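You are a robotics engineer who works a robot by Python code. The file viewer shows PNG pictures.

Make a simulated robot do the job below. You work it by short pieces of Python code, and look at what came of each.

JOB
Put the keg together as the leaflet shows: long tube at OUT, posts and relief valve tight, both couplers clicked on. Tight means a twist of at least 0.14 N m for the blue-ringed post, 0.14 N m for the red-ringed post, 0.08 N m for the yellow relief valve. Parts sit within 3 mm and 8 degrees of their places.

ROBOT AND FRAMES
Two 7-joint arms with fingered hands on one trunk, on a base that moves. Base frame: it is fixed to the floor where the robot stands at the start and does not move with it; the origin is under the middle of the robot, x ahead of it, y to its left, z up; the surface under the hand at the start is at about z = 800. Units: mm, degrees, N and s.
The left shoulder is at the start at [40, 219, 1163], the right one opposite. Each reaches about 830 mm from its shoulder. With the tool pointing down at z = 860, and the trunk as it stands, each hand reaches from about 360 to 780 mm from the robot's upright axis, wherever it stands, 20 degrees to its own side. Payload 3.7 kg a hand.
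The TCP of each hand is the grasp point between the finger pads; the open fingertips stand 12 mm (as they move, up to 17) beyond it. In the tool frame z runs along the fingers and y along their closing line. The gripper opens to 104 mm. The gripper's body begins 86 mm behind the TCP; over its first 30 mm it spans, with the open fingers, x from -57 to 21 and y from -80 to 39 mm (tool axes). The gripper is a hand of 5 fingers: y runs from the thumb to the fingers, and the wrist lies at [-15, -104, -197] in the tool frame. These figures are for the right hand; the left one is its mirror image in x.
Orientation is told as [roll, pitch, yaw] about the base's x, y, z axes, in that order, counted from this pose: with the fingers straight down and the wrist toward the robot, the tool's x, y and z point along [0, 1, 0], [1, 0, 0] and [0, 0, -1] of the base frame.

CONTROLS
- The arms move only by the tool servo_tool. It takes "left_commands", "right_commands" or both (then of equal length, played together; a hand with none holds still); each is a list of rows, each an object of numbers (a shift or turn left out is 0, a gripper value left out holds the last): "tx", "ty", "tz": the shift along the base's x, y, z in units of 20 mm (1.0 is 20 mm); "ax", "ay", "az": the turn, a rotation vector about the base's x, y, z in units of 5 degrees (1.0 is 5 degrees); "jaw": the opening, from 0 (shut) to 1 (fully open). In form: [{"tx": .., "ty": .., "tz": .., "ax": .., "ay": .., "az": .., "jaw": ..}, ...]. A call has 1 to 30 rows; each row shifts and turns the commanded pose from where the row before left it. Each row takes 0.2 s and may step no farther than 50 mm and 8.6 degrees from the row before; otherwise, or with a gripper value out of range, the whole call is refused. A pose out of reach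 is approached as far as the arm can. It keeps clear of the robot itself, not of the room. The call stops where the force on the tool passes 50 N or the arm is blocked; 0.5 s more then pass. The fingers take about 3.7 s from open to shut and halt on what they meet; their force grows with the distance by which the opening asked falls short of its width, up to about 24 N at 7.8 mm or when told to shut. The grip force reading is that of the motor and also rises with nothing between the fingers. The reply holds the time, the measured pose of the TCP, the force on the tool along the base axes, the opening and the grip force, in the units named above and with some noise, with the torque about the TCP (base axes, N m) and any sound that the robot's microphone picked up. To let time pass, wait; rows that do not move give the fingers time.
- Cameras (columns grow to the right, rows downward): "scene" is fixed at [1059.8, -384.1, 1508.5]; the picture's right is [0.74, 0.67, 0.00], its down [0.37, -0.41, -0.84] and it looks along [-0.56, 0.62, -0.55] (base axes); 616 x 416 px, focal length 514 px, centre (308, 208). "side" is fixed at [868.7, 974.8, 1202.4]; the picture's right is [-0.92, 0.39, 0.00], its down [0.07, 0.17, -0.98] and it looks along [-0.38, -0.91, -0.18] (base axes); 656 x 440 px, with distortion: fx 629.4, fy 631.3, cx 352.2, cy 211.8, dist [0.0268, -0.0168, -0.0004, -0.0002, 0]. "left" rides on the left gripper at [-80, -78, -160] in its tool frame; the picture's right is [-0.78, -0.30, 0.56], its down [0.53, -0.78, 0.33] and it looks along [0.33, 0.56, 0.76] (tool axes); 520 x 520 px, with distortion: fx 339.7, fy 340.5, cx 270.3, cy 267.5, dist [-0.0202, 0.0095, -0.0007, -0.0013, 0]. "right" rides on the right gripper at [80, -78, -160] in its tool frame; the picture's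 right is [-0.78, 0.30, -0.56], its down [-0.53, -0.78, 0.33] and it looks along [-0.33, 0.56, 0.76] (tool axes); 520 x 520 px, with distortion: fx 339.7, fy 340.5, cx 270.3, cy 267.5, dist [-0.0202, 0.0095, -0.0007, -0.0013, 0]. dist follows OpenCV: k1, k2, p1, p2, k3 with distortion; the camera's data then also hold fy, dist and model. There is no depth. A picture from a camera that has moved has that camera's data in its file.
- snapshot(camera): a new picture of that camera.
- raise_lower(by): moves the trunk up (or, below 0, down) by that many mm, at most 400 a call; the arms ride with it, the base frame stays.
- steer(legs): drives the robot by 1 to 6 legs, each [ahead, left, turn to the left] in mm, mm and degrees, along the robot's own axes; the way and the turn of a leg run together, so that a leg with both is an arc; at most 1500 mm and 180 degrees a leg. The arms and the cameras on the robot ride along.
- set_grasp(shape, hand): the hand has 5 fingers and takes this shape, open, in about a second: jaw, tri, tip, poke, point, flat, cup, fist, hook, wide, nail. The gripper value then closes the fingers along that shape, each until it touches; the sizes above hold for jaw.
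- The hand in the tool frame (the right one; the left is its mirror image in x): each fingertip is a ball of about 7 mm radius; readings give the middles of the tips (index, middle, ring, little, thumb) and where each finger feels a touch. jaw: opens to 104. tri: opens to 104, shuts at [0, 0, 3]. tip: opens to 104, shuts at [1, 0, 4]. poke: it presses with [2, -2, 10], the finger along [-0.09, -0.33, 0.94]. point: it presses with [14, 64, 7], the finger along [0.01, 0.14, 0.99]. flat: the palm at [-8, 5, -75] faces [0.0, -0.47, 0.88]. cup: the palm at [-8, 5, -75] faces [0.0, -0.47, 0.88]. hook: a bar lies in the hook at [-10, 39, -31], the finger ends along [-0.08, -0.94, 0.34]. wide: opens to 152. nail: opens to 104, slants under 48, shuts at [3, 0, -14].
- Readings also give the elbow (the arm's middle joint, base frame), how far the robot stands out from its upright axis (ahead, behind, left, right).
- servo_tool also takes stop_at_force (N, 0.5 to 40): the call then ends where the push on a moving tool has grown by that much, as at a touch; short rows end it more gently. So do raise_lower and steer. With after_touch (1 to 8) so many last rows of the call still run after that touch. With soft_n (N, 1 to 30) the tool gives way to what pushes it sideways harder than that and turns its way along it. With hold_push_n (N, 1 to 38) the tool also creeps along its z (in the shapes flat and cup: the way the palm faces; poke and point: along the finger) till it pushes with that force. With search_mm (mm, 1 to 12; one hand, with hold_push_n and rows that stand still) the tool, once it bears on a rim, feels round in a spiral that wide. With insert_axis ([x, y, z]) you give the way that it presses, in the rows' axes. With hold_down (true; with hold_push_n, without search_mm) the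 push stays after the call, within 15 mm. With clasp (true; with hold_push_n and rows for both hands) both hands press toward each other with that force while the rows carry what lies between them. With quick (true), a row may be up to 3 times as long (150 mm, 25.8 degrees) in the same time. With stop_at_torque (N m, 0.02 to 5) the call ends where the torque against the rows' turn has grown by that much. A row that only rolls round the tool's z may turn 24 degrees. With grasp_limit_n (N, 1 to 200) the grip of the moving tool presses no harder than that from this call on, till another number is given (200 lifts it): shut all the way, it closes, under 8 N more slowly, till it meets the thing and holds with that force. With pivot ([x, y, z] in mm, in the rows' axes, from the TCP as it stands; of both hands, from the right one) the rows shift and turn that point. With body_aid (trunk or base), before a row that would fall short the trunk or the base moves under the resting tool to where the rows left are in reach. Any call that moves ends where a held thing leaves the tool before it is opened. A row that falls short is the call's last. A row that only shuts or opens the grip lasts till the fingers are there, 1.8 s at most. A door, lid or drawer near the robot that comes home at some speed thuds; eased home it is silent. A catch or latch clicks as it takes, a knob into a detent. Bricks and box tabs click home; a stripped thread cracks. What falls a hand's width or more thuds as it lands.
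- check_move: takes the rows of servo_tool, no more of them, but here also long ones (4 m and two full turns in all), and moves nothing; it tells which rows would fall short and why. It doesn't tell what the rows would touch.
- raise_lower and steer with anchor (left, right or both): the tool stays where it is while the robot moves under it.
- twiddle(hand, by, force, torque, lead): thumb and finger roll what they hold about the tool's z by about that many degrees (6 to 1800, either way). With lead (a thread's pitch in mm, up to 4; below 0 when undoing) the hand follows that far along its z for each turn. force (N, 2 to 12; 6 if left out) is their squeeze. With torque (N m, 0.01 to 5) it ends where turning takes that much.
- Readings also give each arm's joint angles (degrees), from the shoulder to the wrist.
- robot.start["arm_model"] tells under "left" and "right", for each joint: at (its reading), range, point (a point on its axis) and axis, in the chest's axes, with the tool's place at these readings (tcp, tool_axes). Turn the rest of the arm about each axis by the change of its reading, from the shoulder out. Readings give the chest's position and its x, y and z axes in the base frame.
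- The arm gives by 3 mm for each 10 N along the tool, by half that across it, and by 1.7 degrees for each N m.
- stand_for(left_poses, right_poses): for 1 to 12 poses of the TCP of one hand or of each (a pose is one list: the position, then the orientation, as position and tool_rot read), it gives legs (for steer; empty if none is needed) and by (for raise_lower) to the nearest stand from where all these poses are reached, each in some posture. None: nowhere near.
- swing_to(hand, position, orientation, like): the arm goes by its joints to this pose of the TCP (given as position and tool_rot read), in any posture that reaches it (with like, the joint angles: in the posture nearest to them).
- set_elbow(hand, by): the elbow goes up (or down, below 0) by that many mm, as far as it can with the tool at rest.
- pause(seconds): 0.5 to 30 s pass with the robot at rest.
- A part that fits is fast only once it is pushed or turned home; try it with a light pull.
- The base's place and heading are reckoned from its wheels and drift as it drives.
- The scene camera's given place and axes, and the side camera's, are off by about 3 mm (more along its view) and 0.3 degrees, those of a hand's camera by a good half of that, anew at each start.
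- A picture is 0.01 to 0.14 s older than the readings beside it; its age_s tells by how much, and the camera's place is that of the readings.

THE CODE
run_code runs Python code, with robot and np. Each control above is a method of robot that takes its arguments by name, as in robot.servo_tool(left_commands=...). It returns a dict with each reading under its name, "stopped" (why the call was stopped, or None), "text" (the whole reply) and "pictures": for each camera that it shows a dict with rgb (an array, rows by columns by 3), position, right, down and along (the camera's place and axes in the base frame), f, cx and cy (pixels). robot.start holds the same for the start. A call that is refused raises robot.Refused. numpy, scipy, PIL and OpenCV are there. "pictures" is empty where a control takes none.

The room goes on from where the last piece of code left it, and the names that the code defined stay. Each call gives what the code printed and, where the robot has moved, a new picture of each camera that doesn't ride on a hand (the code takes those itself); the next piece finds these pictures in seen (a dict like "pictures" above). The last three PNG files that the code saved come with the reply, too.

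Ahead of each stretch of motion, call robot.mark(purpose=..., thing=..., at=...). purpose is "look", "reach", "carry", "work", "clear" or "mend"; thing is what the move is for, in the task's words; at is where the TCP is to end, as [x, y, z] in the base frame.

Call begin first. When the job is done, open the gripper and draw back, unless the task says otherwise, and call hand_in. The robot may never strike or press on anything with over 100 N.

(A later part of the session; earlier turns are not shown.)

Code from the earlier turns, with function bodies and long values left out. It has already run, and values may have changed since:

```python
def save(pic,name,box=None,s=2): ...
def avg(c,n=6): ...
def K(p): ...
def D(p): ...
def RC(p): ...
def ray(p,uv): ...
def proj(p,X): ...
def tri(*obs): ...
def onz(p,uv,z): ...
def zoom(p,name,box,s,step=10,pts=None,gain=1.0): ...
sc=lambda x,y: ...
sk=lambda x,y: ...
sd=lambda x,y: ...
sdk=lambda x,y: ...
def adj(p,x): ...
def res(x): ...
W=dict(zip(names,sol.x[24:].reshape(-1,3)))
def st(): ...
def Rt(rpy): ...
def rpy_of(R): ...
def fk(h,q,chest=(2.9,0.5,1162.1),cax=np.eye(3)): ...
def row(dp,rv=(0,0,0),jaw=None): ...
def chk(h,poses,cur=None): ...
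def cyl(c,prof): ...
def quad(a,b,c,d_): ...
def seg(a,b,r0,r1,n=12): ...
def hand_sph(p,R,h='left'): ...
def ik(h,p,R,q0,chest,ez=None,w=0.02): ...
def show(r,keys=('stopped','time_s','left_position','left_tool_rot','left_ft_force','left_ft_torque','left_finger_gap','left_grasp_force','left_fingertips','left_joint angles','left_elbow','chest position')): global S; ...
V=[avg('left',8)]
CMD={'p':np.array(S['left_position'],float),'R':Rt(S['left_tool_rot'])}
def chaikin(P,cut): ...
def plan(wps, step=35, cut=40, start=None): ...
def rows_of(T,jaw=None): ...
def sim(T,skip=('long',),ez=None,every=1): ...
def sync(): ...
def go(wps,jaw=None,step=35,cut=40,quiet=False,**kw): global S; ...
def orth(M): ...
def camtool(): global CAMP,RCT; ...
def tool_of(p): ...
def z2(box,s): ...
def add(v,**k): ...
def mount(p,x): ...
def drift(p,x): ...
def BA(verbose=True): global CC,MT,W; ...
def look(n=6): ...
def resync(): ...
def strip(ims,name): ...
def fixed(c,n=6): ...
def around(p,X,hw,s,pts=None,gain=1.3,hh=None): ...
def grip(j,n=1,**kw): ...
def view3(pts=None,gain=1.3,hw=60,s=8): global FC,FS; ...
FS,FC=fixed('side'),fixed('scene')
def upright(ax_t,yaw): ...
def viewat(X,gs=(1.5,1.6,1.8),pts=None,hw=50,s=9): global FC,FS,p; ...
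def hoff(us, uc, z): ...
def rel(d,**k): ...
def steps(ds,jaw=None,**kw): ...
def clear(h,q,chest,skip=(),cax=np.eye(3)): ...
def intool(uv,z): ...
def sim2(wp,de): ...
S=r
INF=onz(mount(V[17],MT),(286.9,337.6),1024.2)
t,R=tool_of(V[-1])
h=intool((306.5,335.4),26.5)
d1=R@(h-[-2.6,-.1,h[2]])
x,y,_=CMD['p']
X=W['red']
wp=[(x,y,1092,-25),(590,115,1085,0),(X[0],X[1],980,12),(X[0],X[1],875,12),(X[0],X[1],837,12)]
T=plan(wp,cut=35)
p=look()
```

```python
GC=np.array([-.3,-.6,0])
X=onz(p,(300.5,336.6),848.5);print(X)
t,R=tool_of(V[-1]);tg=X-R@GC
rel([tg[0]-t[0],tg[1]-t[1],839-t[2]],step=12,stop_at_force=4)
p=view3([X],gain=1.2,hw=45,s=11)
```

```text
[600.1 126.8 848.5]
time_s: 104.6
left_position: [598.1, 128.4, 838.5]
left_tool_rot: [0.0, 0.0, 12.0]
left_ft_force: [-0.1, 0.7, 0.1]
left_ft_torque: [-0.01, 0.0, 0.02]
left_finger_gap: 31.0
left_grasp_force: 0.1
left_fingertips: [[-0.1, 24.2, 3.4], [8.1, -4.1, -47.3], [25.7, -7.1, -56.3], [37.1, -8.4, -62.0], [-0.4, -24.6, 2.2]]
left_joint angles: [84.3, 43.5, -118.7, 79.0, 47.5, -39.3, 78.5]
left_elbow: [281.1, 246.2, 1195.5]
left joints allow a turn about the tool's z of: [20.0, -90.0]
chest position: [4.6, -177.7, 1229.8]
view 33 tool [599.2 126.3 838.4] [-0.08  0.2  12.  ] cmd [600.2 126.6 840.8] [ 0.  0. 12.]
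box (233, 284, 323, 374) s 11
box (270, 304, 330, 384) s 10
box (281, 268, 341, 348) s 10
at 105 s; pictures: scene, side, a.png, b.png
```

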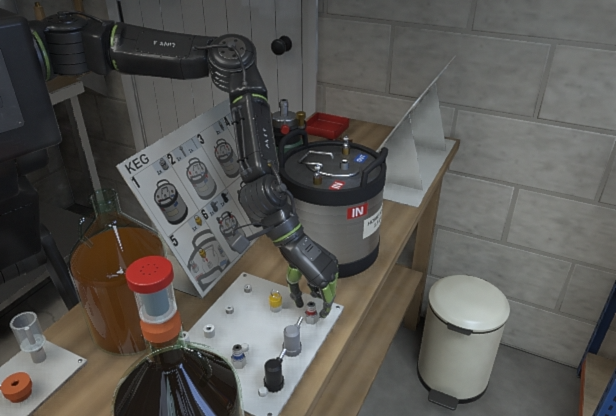

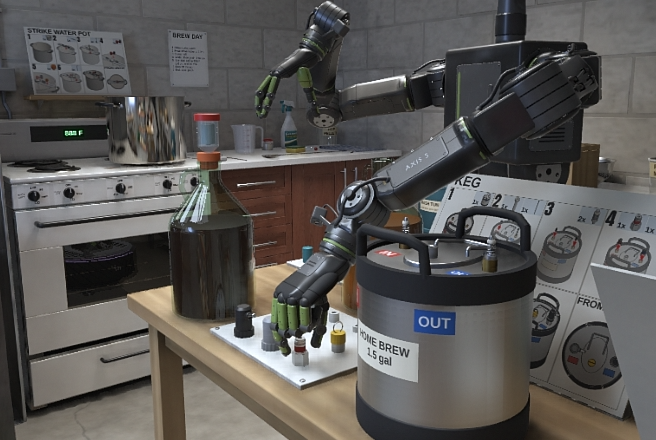

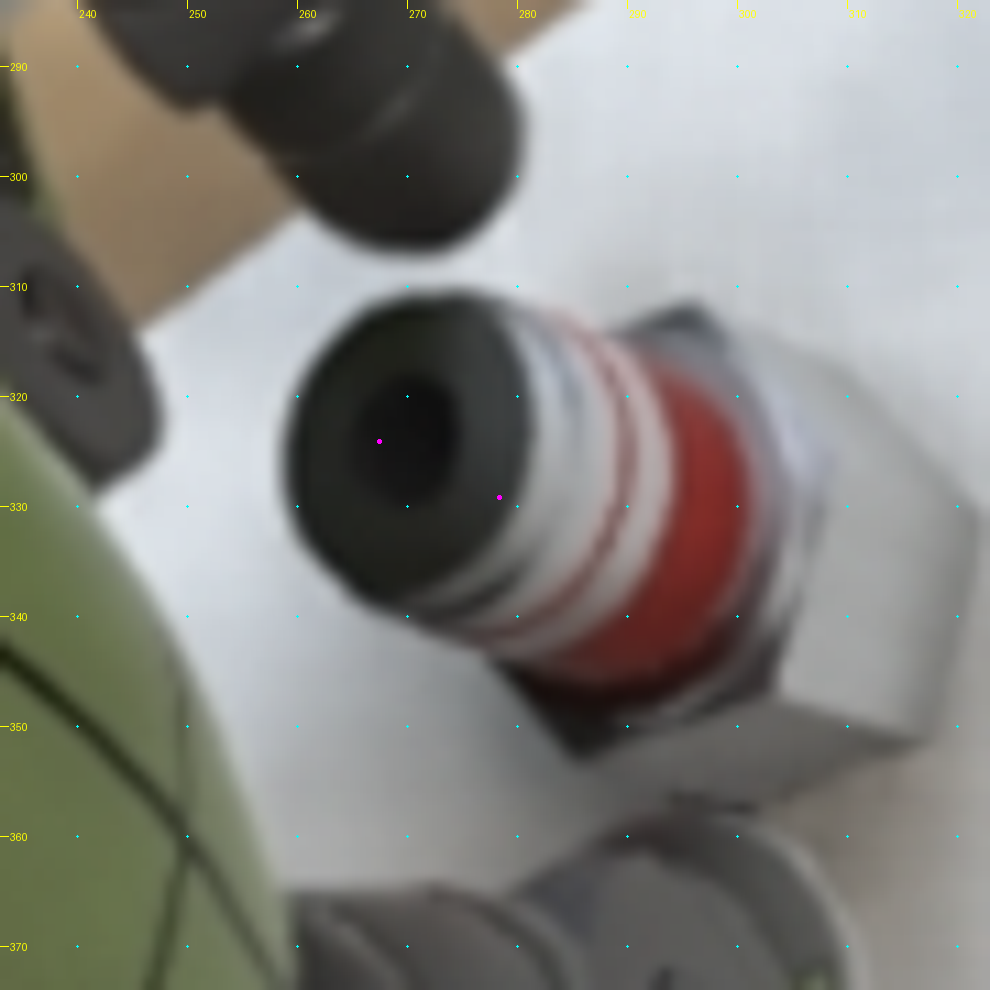

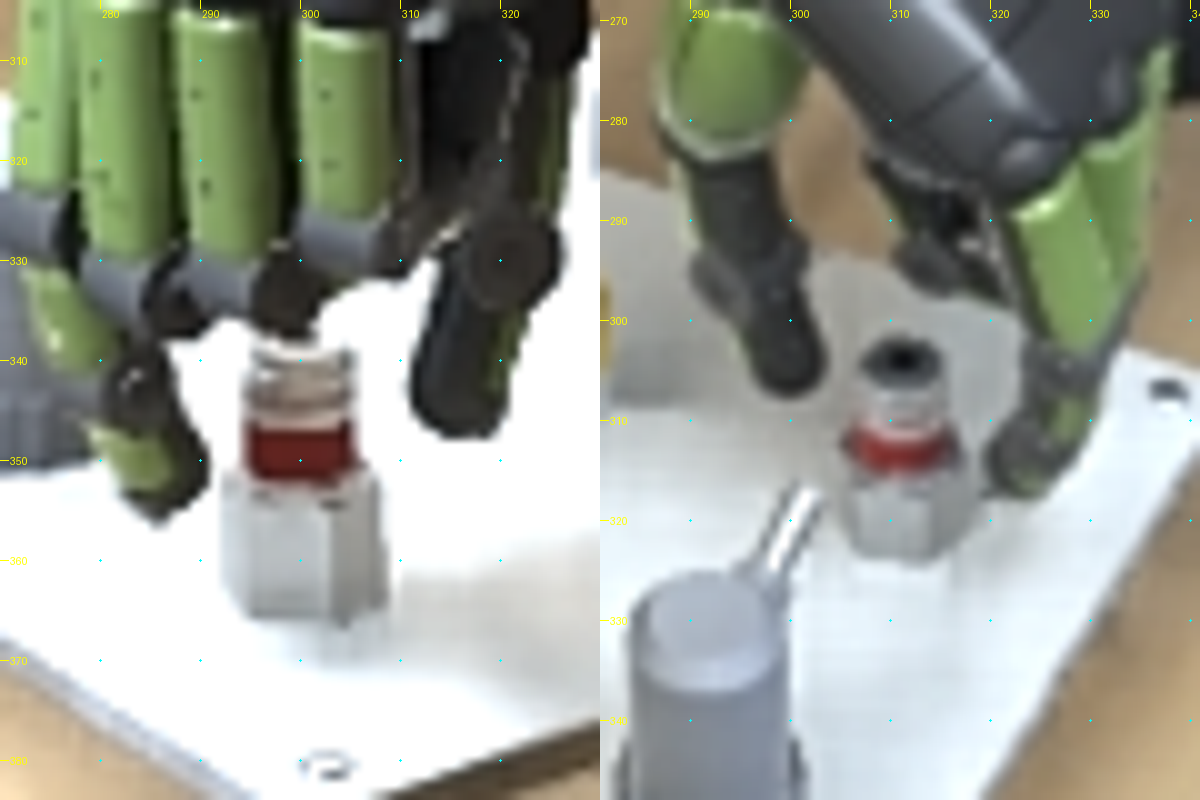

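```python
grip(0,1,grasp_limit_n=9)
robot.mark(purpose='carry',thing='red-ringed post',at=[495,259,1048])
if 'left_touch' in S: rel([0,0,40],step=9)
p=view3(gain=1.2,hw=45,s=11)
```

```text
time_s: 106.1
left_position: [598.3, 128.4, 838.7]
left_tool_rot: [0.0, 0.0, 12.0]
left_ft_force: [-0.4, -0.1, 1.2]
left_mean force: [-0.07, 0.11, 0.01]
left_ft_torque: [-0.02, -0.01, 0.04]
left_finger_gap: 9.4
left_grasp_force: 4.5
left_fingertips: [[-0.8, 11.5, 4.0], [8.0, -4.1, -52.0], [24.2, -7.5, -60.0], [36.2, -8.6, -66.5], [0.2, -14.8, 3.1]]
left_touch: [[-2.7, 6.7, 4.0], -, -, -, [-1.4, -9.3, 3.1]]
left_joint angles: [84.3, 43.6, -118.6, 79.0, 47.5, -39.4, 78.6]
left_elbow: [281.1, 246.2, 1195.5]
left joints allow a turn about the tool's z of: [20.0, -90.0]
chest position: [4.6, -177.8, 1229.9]
time_s: 107.9
left_position: [597.4, 127.4, 878.2]
left_tool_rot: [0.0, 0.0, 12.0]
left_ft_force: [-0.2, 1.2, -0.8]
left_ft_torque: [0.03, -0.01, 0.0]
left_finger_gap: 9.4
left_grasp_force: 4.5
left_fingertips: [[-0.8, 11.5, 4.0], [8.1, -4.0, -55.4], [24.4, -7.1, -61.7], [36.5, -6.7, -68.4], [0.2, -14.8, 3.1]]
left_touch: [[-1.8, 6.7, 3.7], -, -, -, [-2.1, -9.0, 2.6]]
left_joint angles: [89.5, 45.8, -118.5, 83.4, 51.6, -42.9, 75.2]
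left_elbow: [273.1, 254.9, 1216.3]
left joints allow a turn about the tool's z of: [20.0, -100.0]
chest position: [4.5, -177.7, 1230.2]
view 34 tool [599.2 126.5 880.6] [-1.200e-01  1.000e-02  1.198e+01] cmd [600.2 126.6 880.8] [ 0.  0. 12.]
box (233, 284, 323, 374) s 11
box (269, 277, 329, 357) s 10
box (281, 250, 341, 330) s 10
at 108 s; pictures: scene, side, a.png, b.png
```

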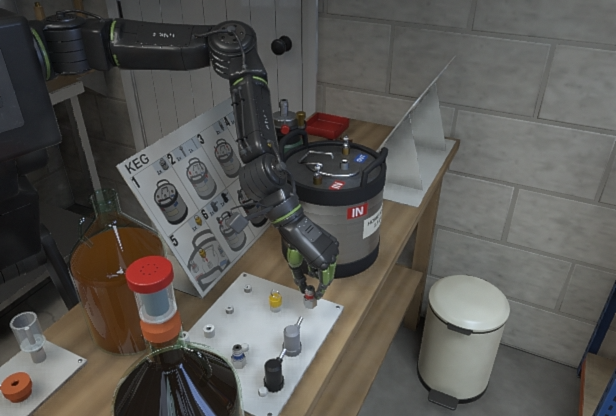

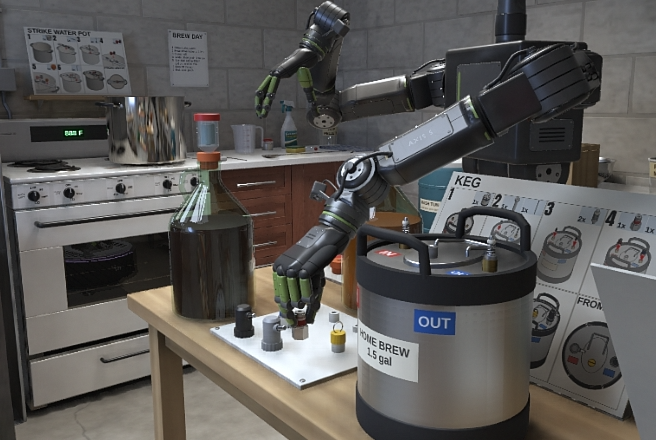

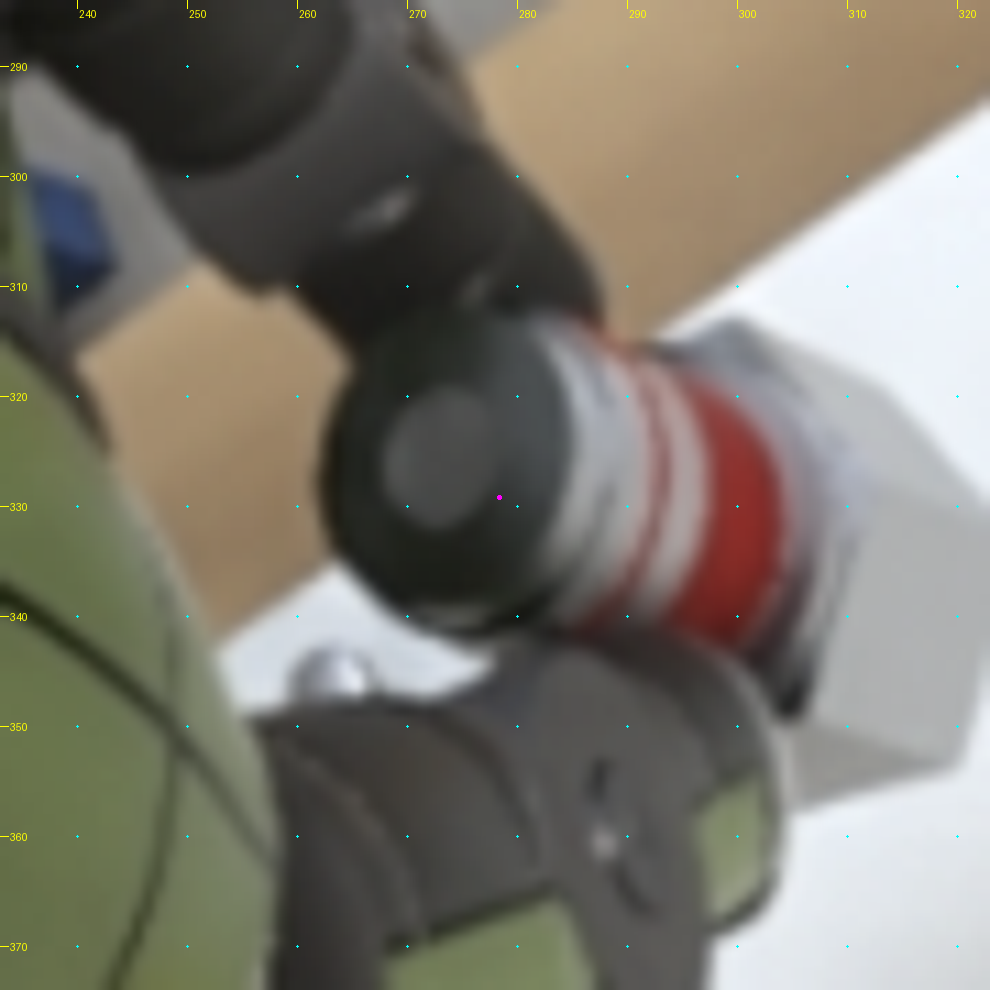

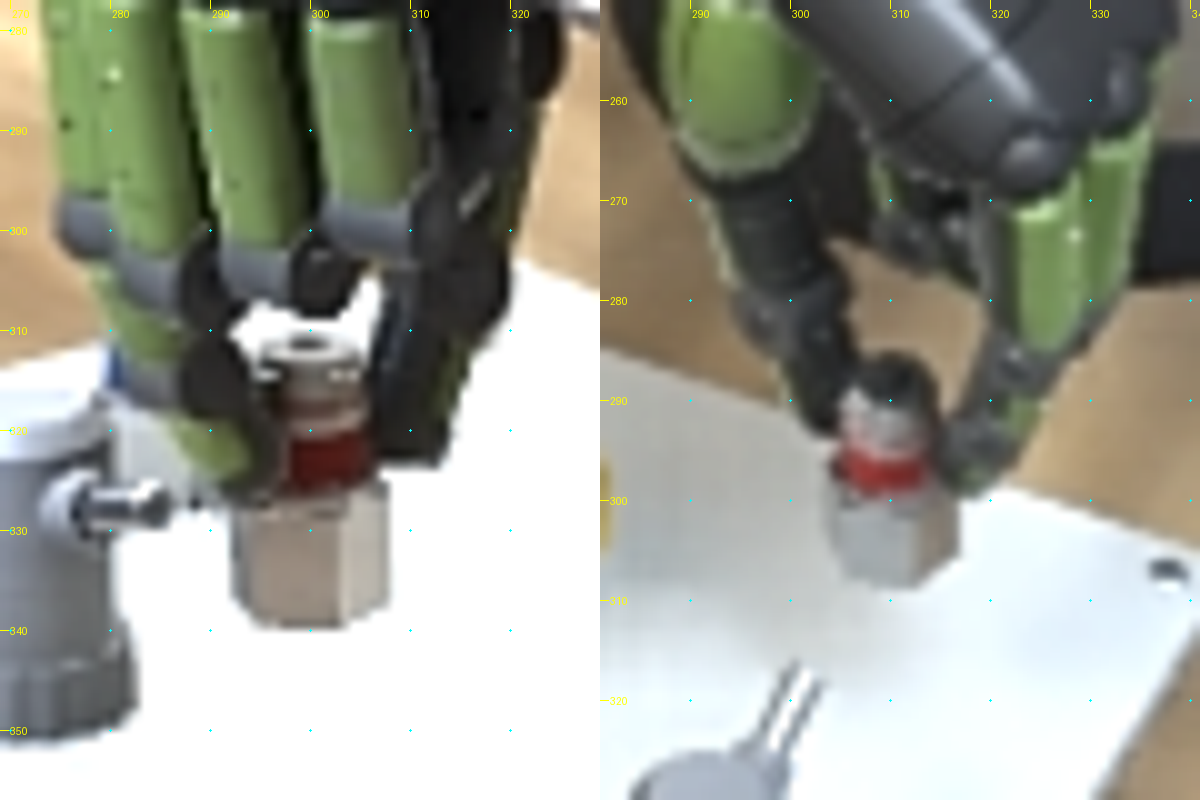

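```python
pt=intool((273,325.5),-10);print(pt)
YW=-15
tg=np.array([495.3,258.6,0])-Rt((0,0,YW))@np.array([pt[0],pt[1],0]);x,y,_=CMD['p']
wp=[(x-5,y,1010,10),(570,150,1115,0),(tg[0],tg[1],1112,YW),(tg[0],tg[1],1083,YW)]
sim(plan(wp));go(wp,step=30,cut=50)
def viewat(X,gs=(1.5,1.6,1.8),pts=None,hw=50,s=9,up=20,hc=None):
    global FS,FC,p
    p=look();pts=[X] if pts is None else pts
    around(p,X if hc is None else hc,hw,s,pts=pts,gain=gs[0]).save('a.png')
    FS,FC=fixed('side'),fixed('scene')
    strip([around(FS,X+[0,0,up],25,12,hh=40,pts=pts,gain=gs[1]),around(FC,X+[0,0,up],25,12,hh=40,pts=pts,gain=gs[2])],'b.png')
AX=lambda X:[X+[0,0,z] for z in (0,15,30,45,60,75)]
viewat(W['IN'],gs=(1.1,1.5,1.8),pts=AX(W['IN']),up=35,hc=W['IN']+[0,0,35])
```

```text
[ -2.6  -1.4 -10. ]
worst ((55, 'palm', 'keg'), [600.0, 127.0, 881.0, 0.0, 0.0, 12.0], np.float64(0.0)) end [(74, 'fing', 'handles'), (105, 'palm', 'handles'), (107, 'fing', 'keg')] elbow [ 112.  350. 1253.]
time_s: 111.5
left_position: [494.2, 263.1, 1080.4]
left_tool_rot: [0.0, 0.2, -14.9]
left_ft_force: [0.1, 0.6, -0.7]
left_ft_torque: [0.02, -0.02, -0.01]
left_finger_gap: 10.9
left_grasp_force: 4.4
left_fingertips: [[-0.8, 11.5, 4.0], [8.4, -3.9, -55.4], [25.9, -5.9, -63.1], [36.5, -6.7, -68.4], [-2.1, -14.8, 3.2]]
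left_touch: [[-2.4, 7.7, 3.4], -, -, -, [-3.6, -8.3, 2.6]]
left_joint angles: [114.5, 80.2, -108.8, 94.4, 95.3, -58.2, -1.7]
left_elbow: [106.6, 350.7, 1253.8]
left joints allow a turn about the tool's z of: [100.0, -180.0]
chest position: [2.2, -177.0, 1228.2]
view 35 tool [ 495.3  263.  1081.8] [ -0.07   0.24 -14.87] cmd [ 497.3  260.7 1083. ] [  0.   0. -15.]
box (255, 283, 355, 383) s 9
box (380, 171, 430, 251) s 12
box (292, 120, 342, 200) s 12
at 111 s; pictures: scene, side, a.png, b.png
```

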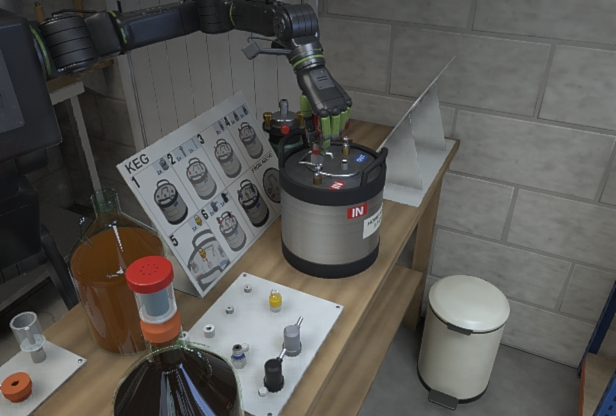

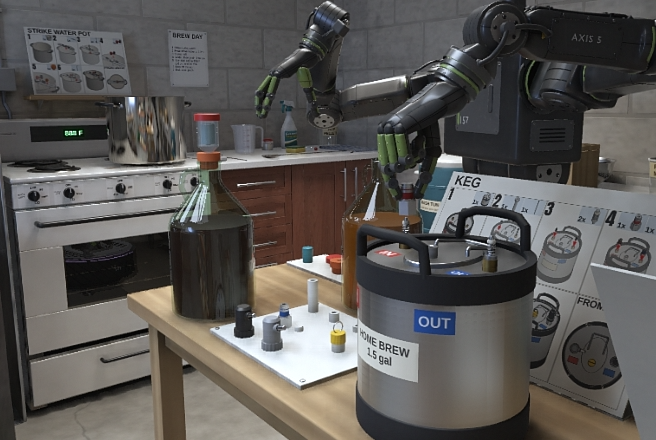

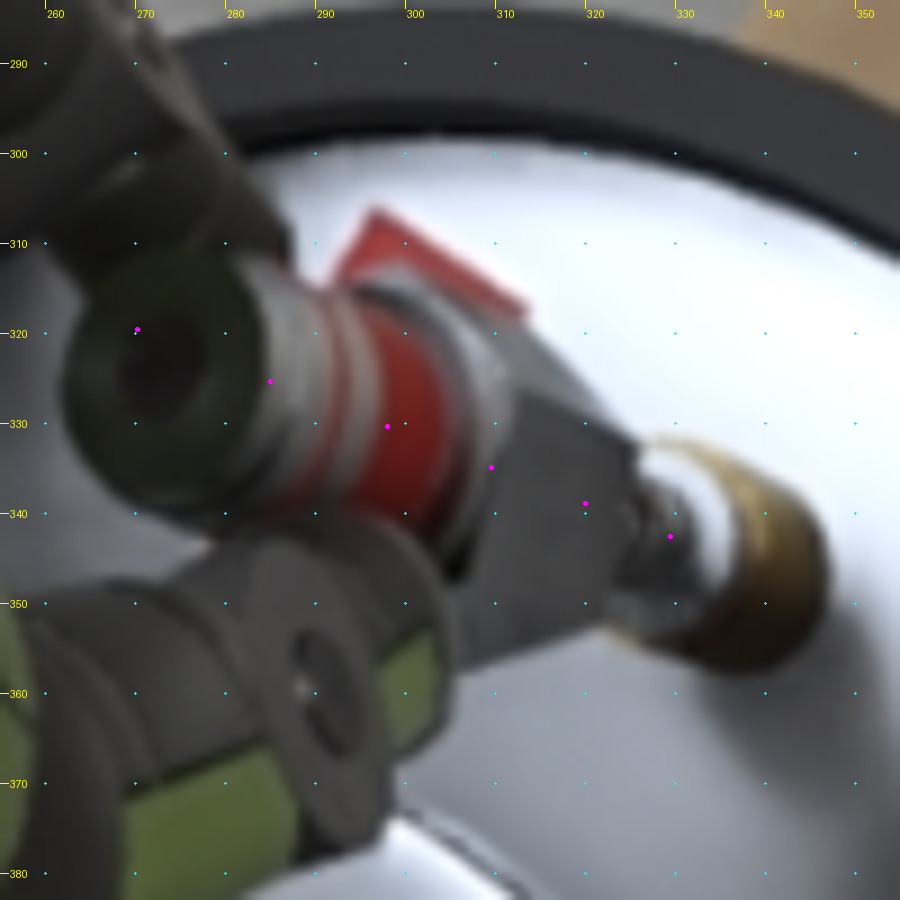

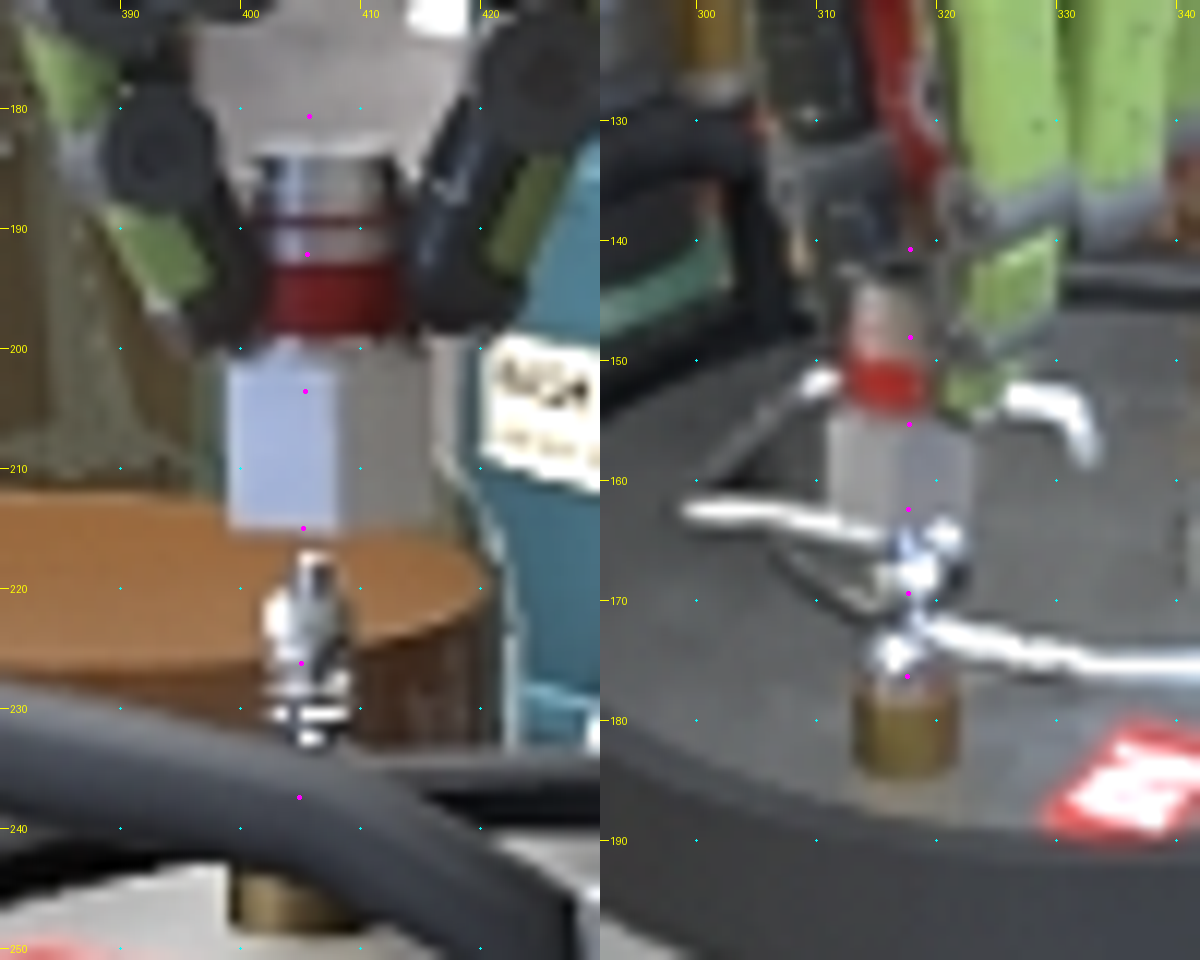

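```python
d_=hoff(405.7,317.7,1050)-hoff(407.5,317.0,1050);print(d_)
d_*=0.8
steps([(d_[0],d_[1],-1),(0,0,-3),(0,0,-4),(0,0,-5),(0,0,-5),(0,0,-4),(0,0,-2)],stop_at_force=2)
viewat(W['IN'],gs=(1.1,1.5,1.8),pts=AX(W['IN']),up=20,hc=W['IN']+[0,0,15])
```

```text
[ 2.31798031 -0.61717504]
time_s: 113.5
left_position: [496.7, 263.1, 1055.6]
left_tool_rot: [0.0, 0.2, -14.8]
left_ft_force: [-0.2, 0.1, -0.1]
left_ft_torque: [-0.03, -0.02, 0.01]
left_finger_gap: 11.9
left_grasp_force: 4.7
left_fingertips: [[-0.8, 11.5, 4.0], [8.4, -3.9, -55.4], [25.9, -5.9, -63.1], [36.5, -6.7, -68.4], [0.0, -14.9, 3.3]]
left_touch: [[-2.4, 6.5, 4.7], -, -, -, [-1.1, -9.0, 2.3]]
left_joint angles: [111.4, 80.1, -109.7, 94.4, 94.5, -54.2, -1.6]
left_elbow: [106.9, 350.8, 1249.2]
left joints allow a turn about the tool's z of: [100.0, -190.0]
chest position: [2.1, -176.9, 1228.2]
view 36 tool [ 497.7  261.  1057.4] [ -0.04   0.25 -14.89] cmd [ 499.2  260.3 1059. ] [  0.   0. -15.]
box (252, 287, 352, 387) s 9
box (380, 182, 430, 262) s 12
box (292, 127, 342, 207) s 12
at 114 s; pictures: scene, side, a.png, b.png
```

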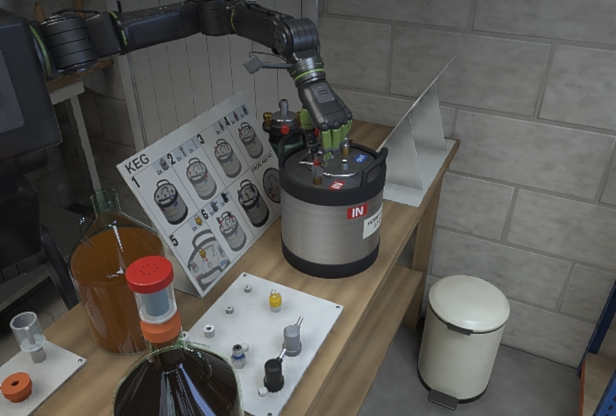

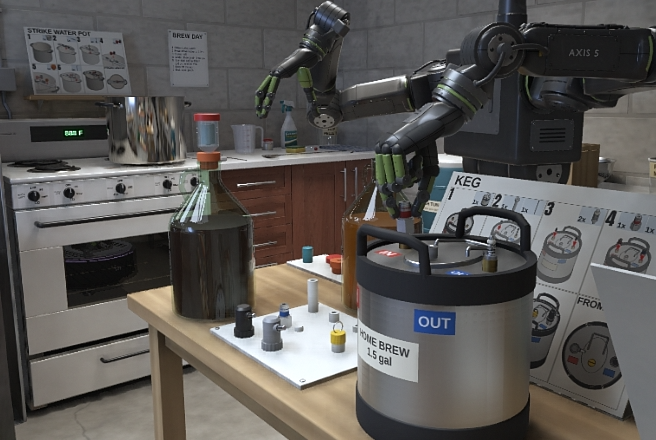

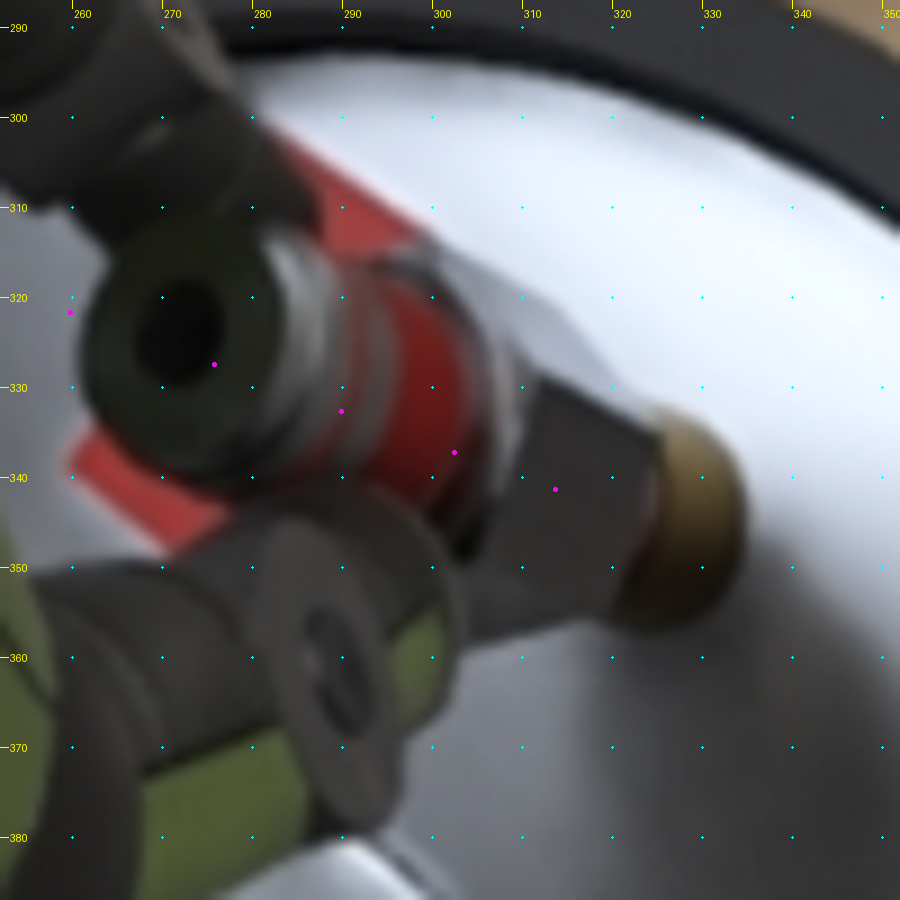

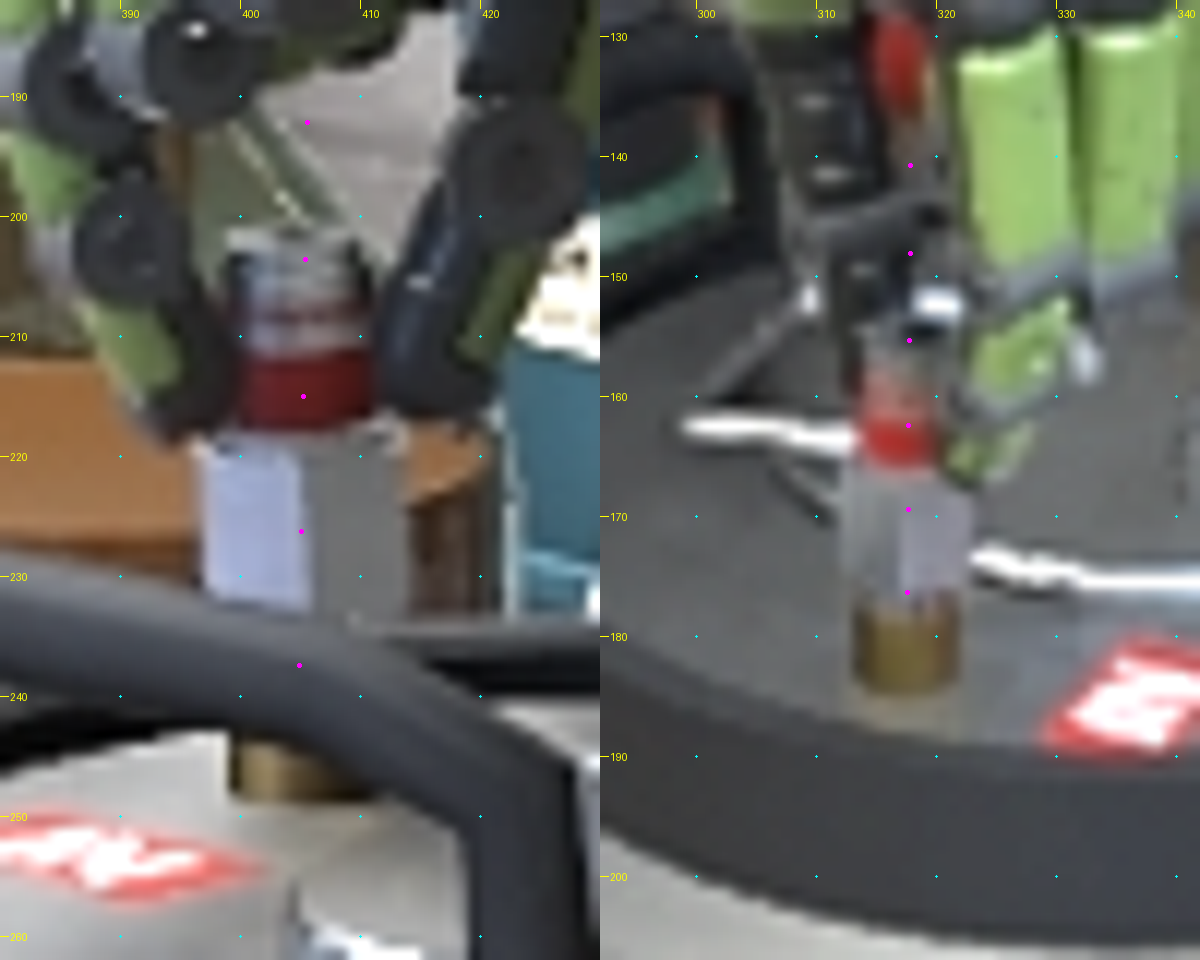

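```python
steps([(0,0,-1.5)]*14,stop_at_force=2.5)
viewat(W['IN'],gs=(1.1,1.5,1.8),pts=AX(W['IN']),up=20,hc=W['IN']+[0,0,15])
```

```text
time_s: 116.5
left_position: [496.7, 263.5, 1040.5]
left_tool_rot: [0.0, 0.2, -14.8]
left_ft_force: [-1.8, 0.5, 0.4]
left_ft_torque: [-0.01, -0.02, 0.01]
left_finger_gap: 10.8
left_grasp_force: 4.1
left_fingertips: [[-0.5, 11.4, 3.9], [8.4, -3.9, -55.4], [25.9, -5.9, -63.1], [36.5, -6.7, -68.4], [-0.4, -16.3, 3.5]]
left_touch: [[-3.3, 6.2, 4.3], -, -, -, [-2.0, -10.4, 3.2]]
left_joint angles: [109.2, 80.1, -110.2, 94.6, 93.9, -51.8, -1.4]
left_elbow: [108.7, 352.9, 1246.4]
left joints allow a turn about the tool's z of: [100.0, -190.0]
chest position: [1.7, -176.6, 1228.2]
stopped in row 12 (left hand): the force on the tool changed by as much as was asked; the commanded pose now lies on the row's line, as far along as the tool got
view 37 tool [ 497.6  261.6 1041.1] [ -0.03   0.3  -14.76] cmd [ 497.6  261.6 1041.1] [ -0.03   0.3  -14.76]
box (239, 281, 339, 381) s 9
box (380, 182, 430, 262) s 12
box (292, 127, 342, 207) s 12
at 117 s; pictures: scene, side, a.png, b.png
```

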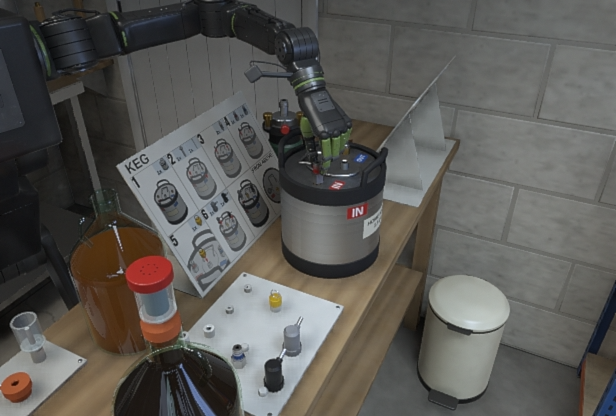

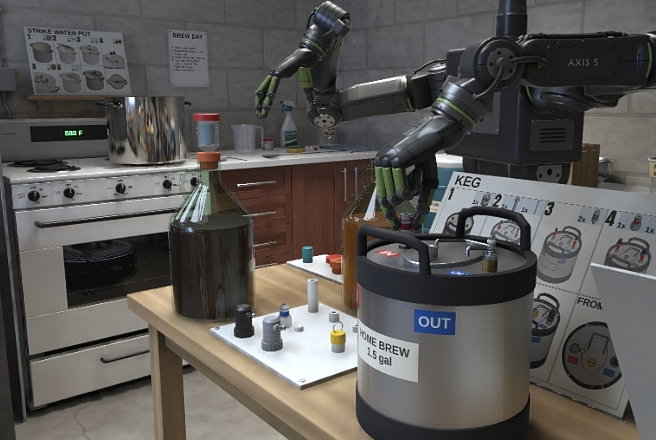

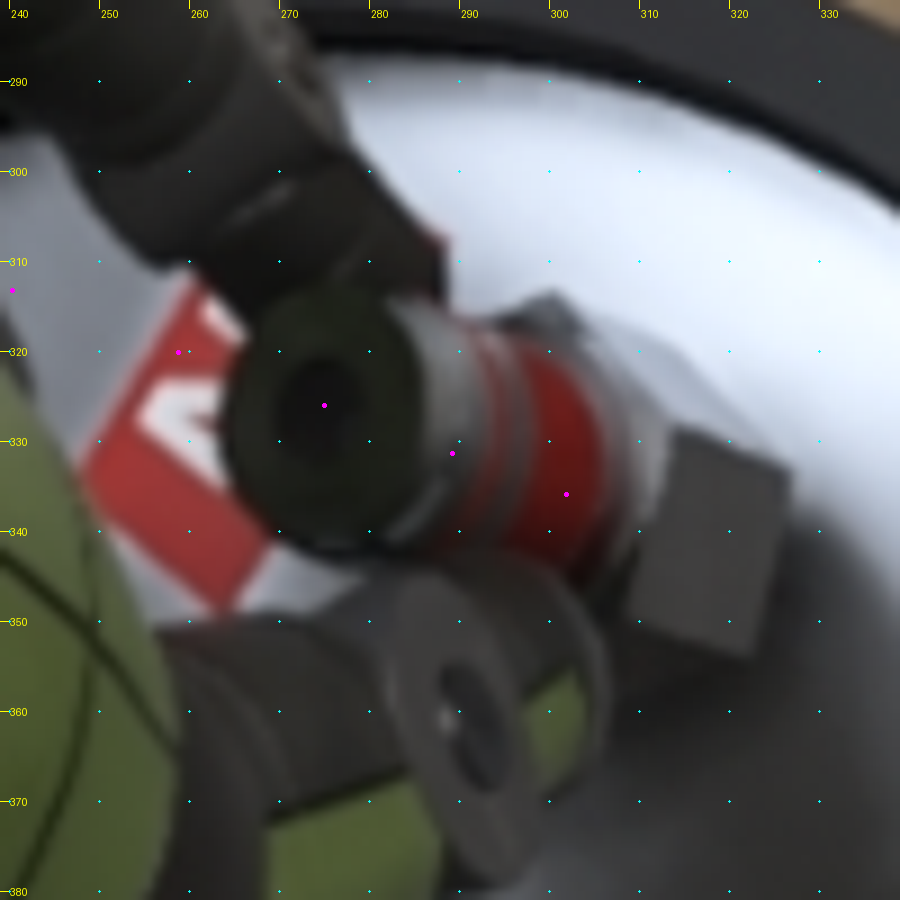

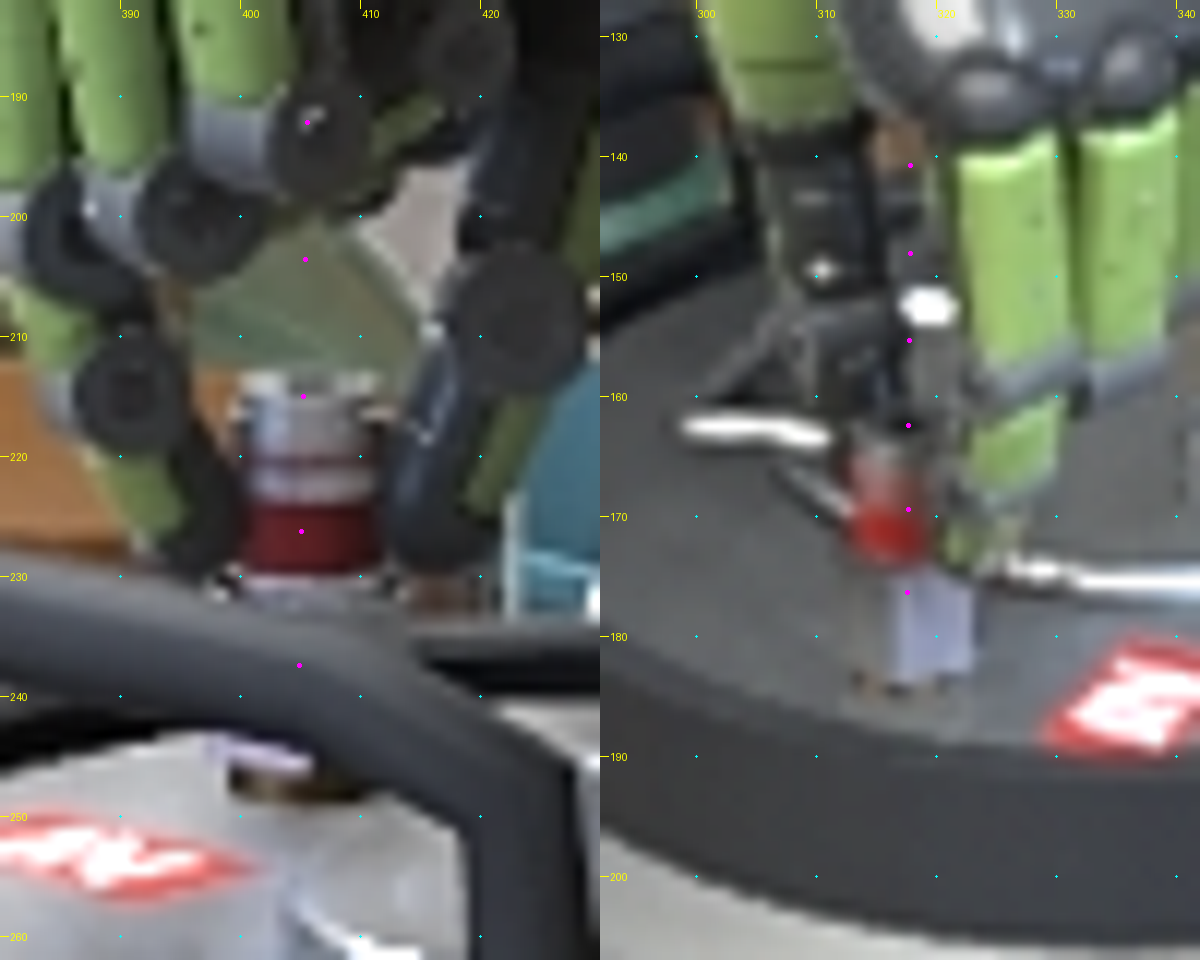

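```python
robot.mark(purpose='work',thing='red-ringed post',at=[495,260,1038])
pt=intool((274.3,326.5),-10);t,R=tool_of(V[-1]);d_=R@np.array([pt[0]+.5,pt[1]+.8,0]);d_[2]=0;print(pt,d_)
r=robot.servo_tool(left_commands=[{'jaw':0.21},row(d_/2),row(d_/2)],grasp_limit_n=200);show(r);CMD['p']=CMD['p']+d_
p=look();around(p,W['IN']+[0,0,15],50,9).save('c.png')
r=robot.twiddle(hand='left',by=360,force=7,torque=0.18,lead=1.5);show(r);resync()
viewat(W['IN'],gs=(1.1,1.5,1.8),pts=AX(W['IN']),up=20,hc=W['IN']+[0,0,15])
```

```text
[ -3.1  -2.3 -10. ] [-2.11287972 -2.1320545   0.        ]
time_s: 118.8
left_position: [494.7, 258.5, 1041.0]
left_tool_rot: [0.0, 0.1, -14.8]
left_ft_force: [-0.1, 0.5, -0.2]
left_ft_torque: [0.05, 0.02, -0.01]
left_finger_gap: 21.0
left_grasp_force: 0.1
left_fingertips: [[-0.1, 17.7, 3.6], [7.2, -3.9, -46.8], [23.8, -6.7, -55.6], [37.3, -8.0, -62.6], [0.2, -18.9, 3.6]]
left_joint angles: [109.3, 80.4, -110.0, 95.5, 93.3, -51.8, -0.7]
left_elbow: [108.6, 354.5, 1243.1]
left joints allow a turn about the tool's z of: [110.0, -190.0]
chest position: [2.0, -177.0, 1228.2]
view 38 tool [ 496.   258.6 1040.6] [ -0.04   0.2  -14.88] cmd [ 495.5  259.5 1041.1] [ -0.03   0.3  -14.76]
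box (233, 282, 333, 382) s 9
time_s: 147.4
left_position: [495.3, 258.8, 1038.0]
left_tool_rot: [0.0, 0.1, -14.8]
left_ft_force: [0.2, 0.3, 0.0]
left_mean force: [-1.66, -0.1, 0.04]
left_ft_torque: [0.0, -0.02, 0.0]
left_finger_gap: 19.8
left_grasp_force: 0.1
left_fingertips: [[-1.0, 16.6, 3.5], [8.2, -2.6, -50.1], [24.8, -6.1, -59.3], [37.1, -8.1, -65.6], [1.0, -18.2, 3.7]]
left_joint angles: [109.1, 80.4, -110.1, 95.5, 93.3, -51.6, -0.7]
left_elbow: [108.6, 354.5, 1243.1]
chest position: [2.0, -177.0, 1228.2]
fingers rolled: 360.0
strokes: 13
view 39 tool [ 496.4  258.6 1039.4] [ -0.06   0.26 -14.79] cmd [ 496.4  258.6 1039.4] [ -0.06   0.26 -14.79]
box (233, 282, 333, 382) s 9
box (380, 182, 430, 262) s 12
box (292, 127, 342, 207) s 12
at 147 s; pictures: scene, side, c.png, a.png, b.png
```

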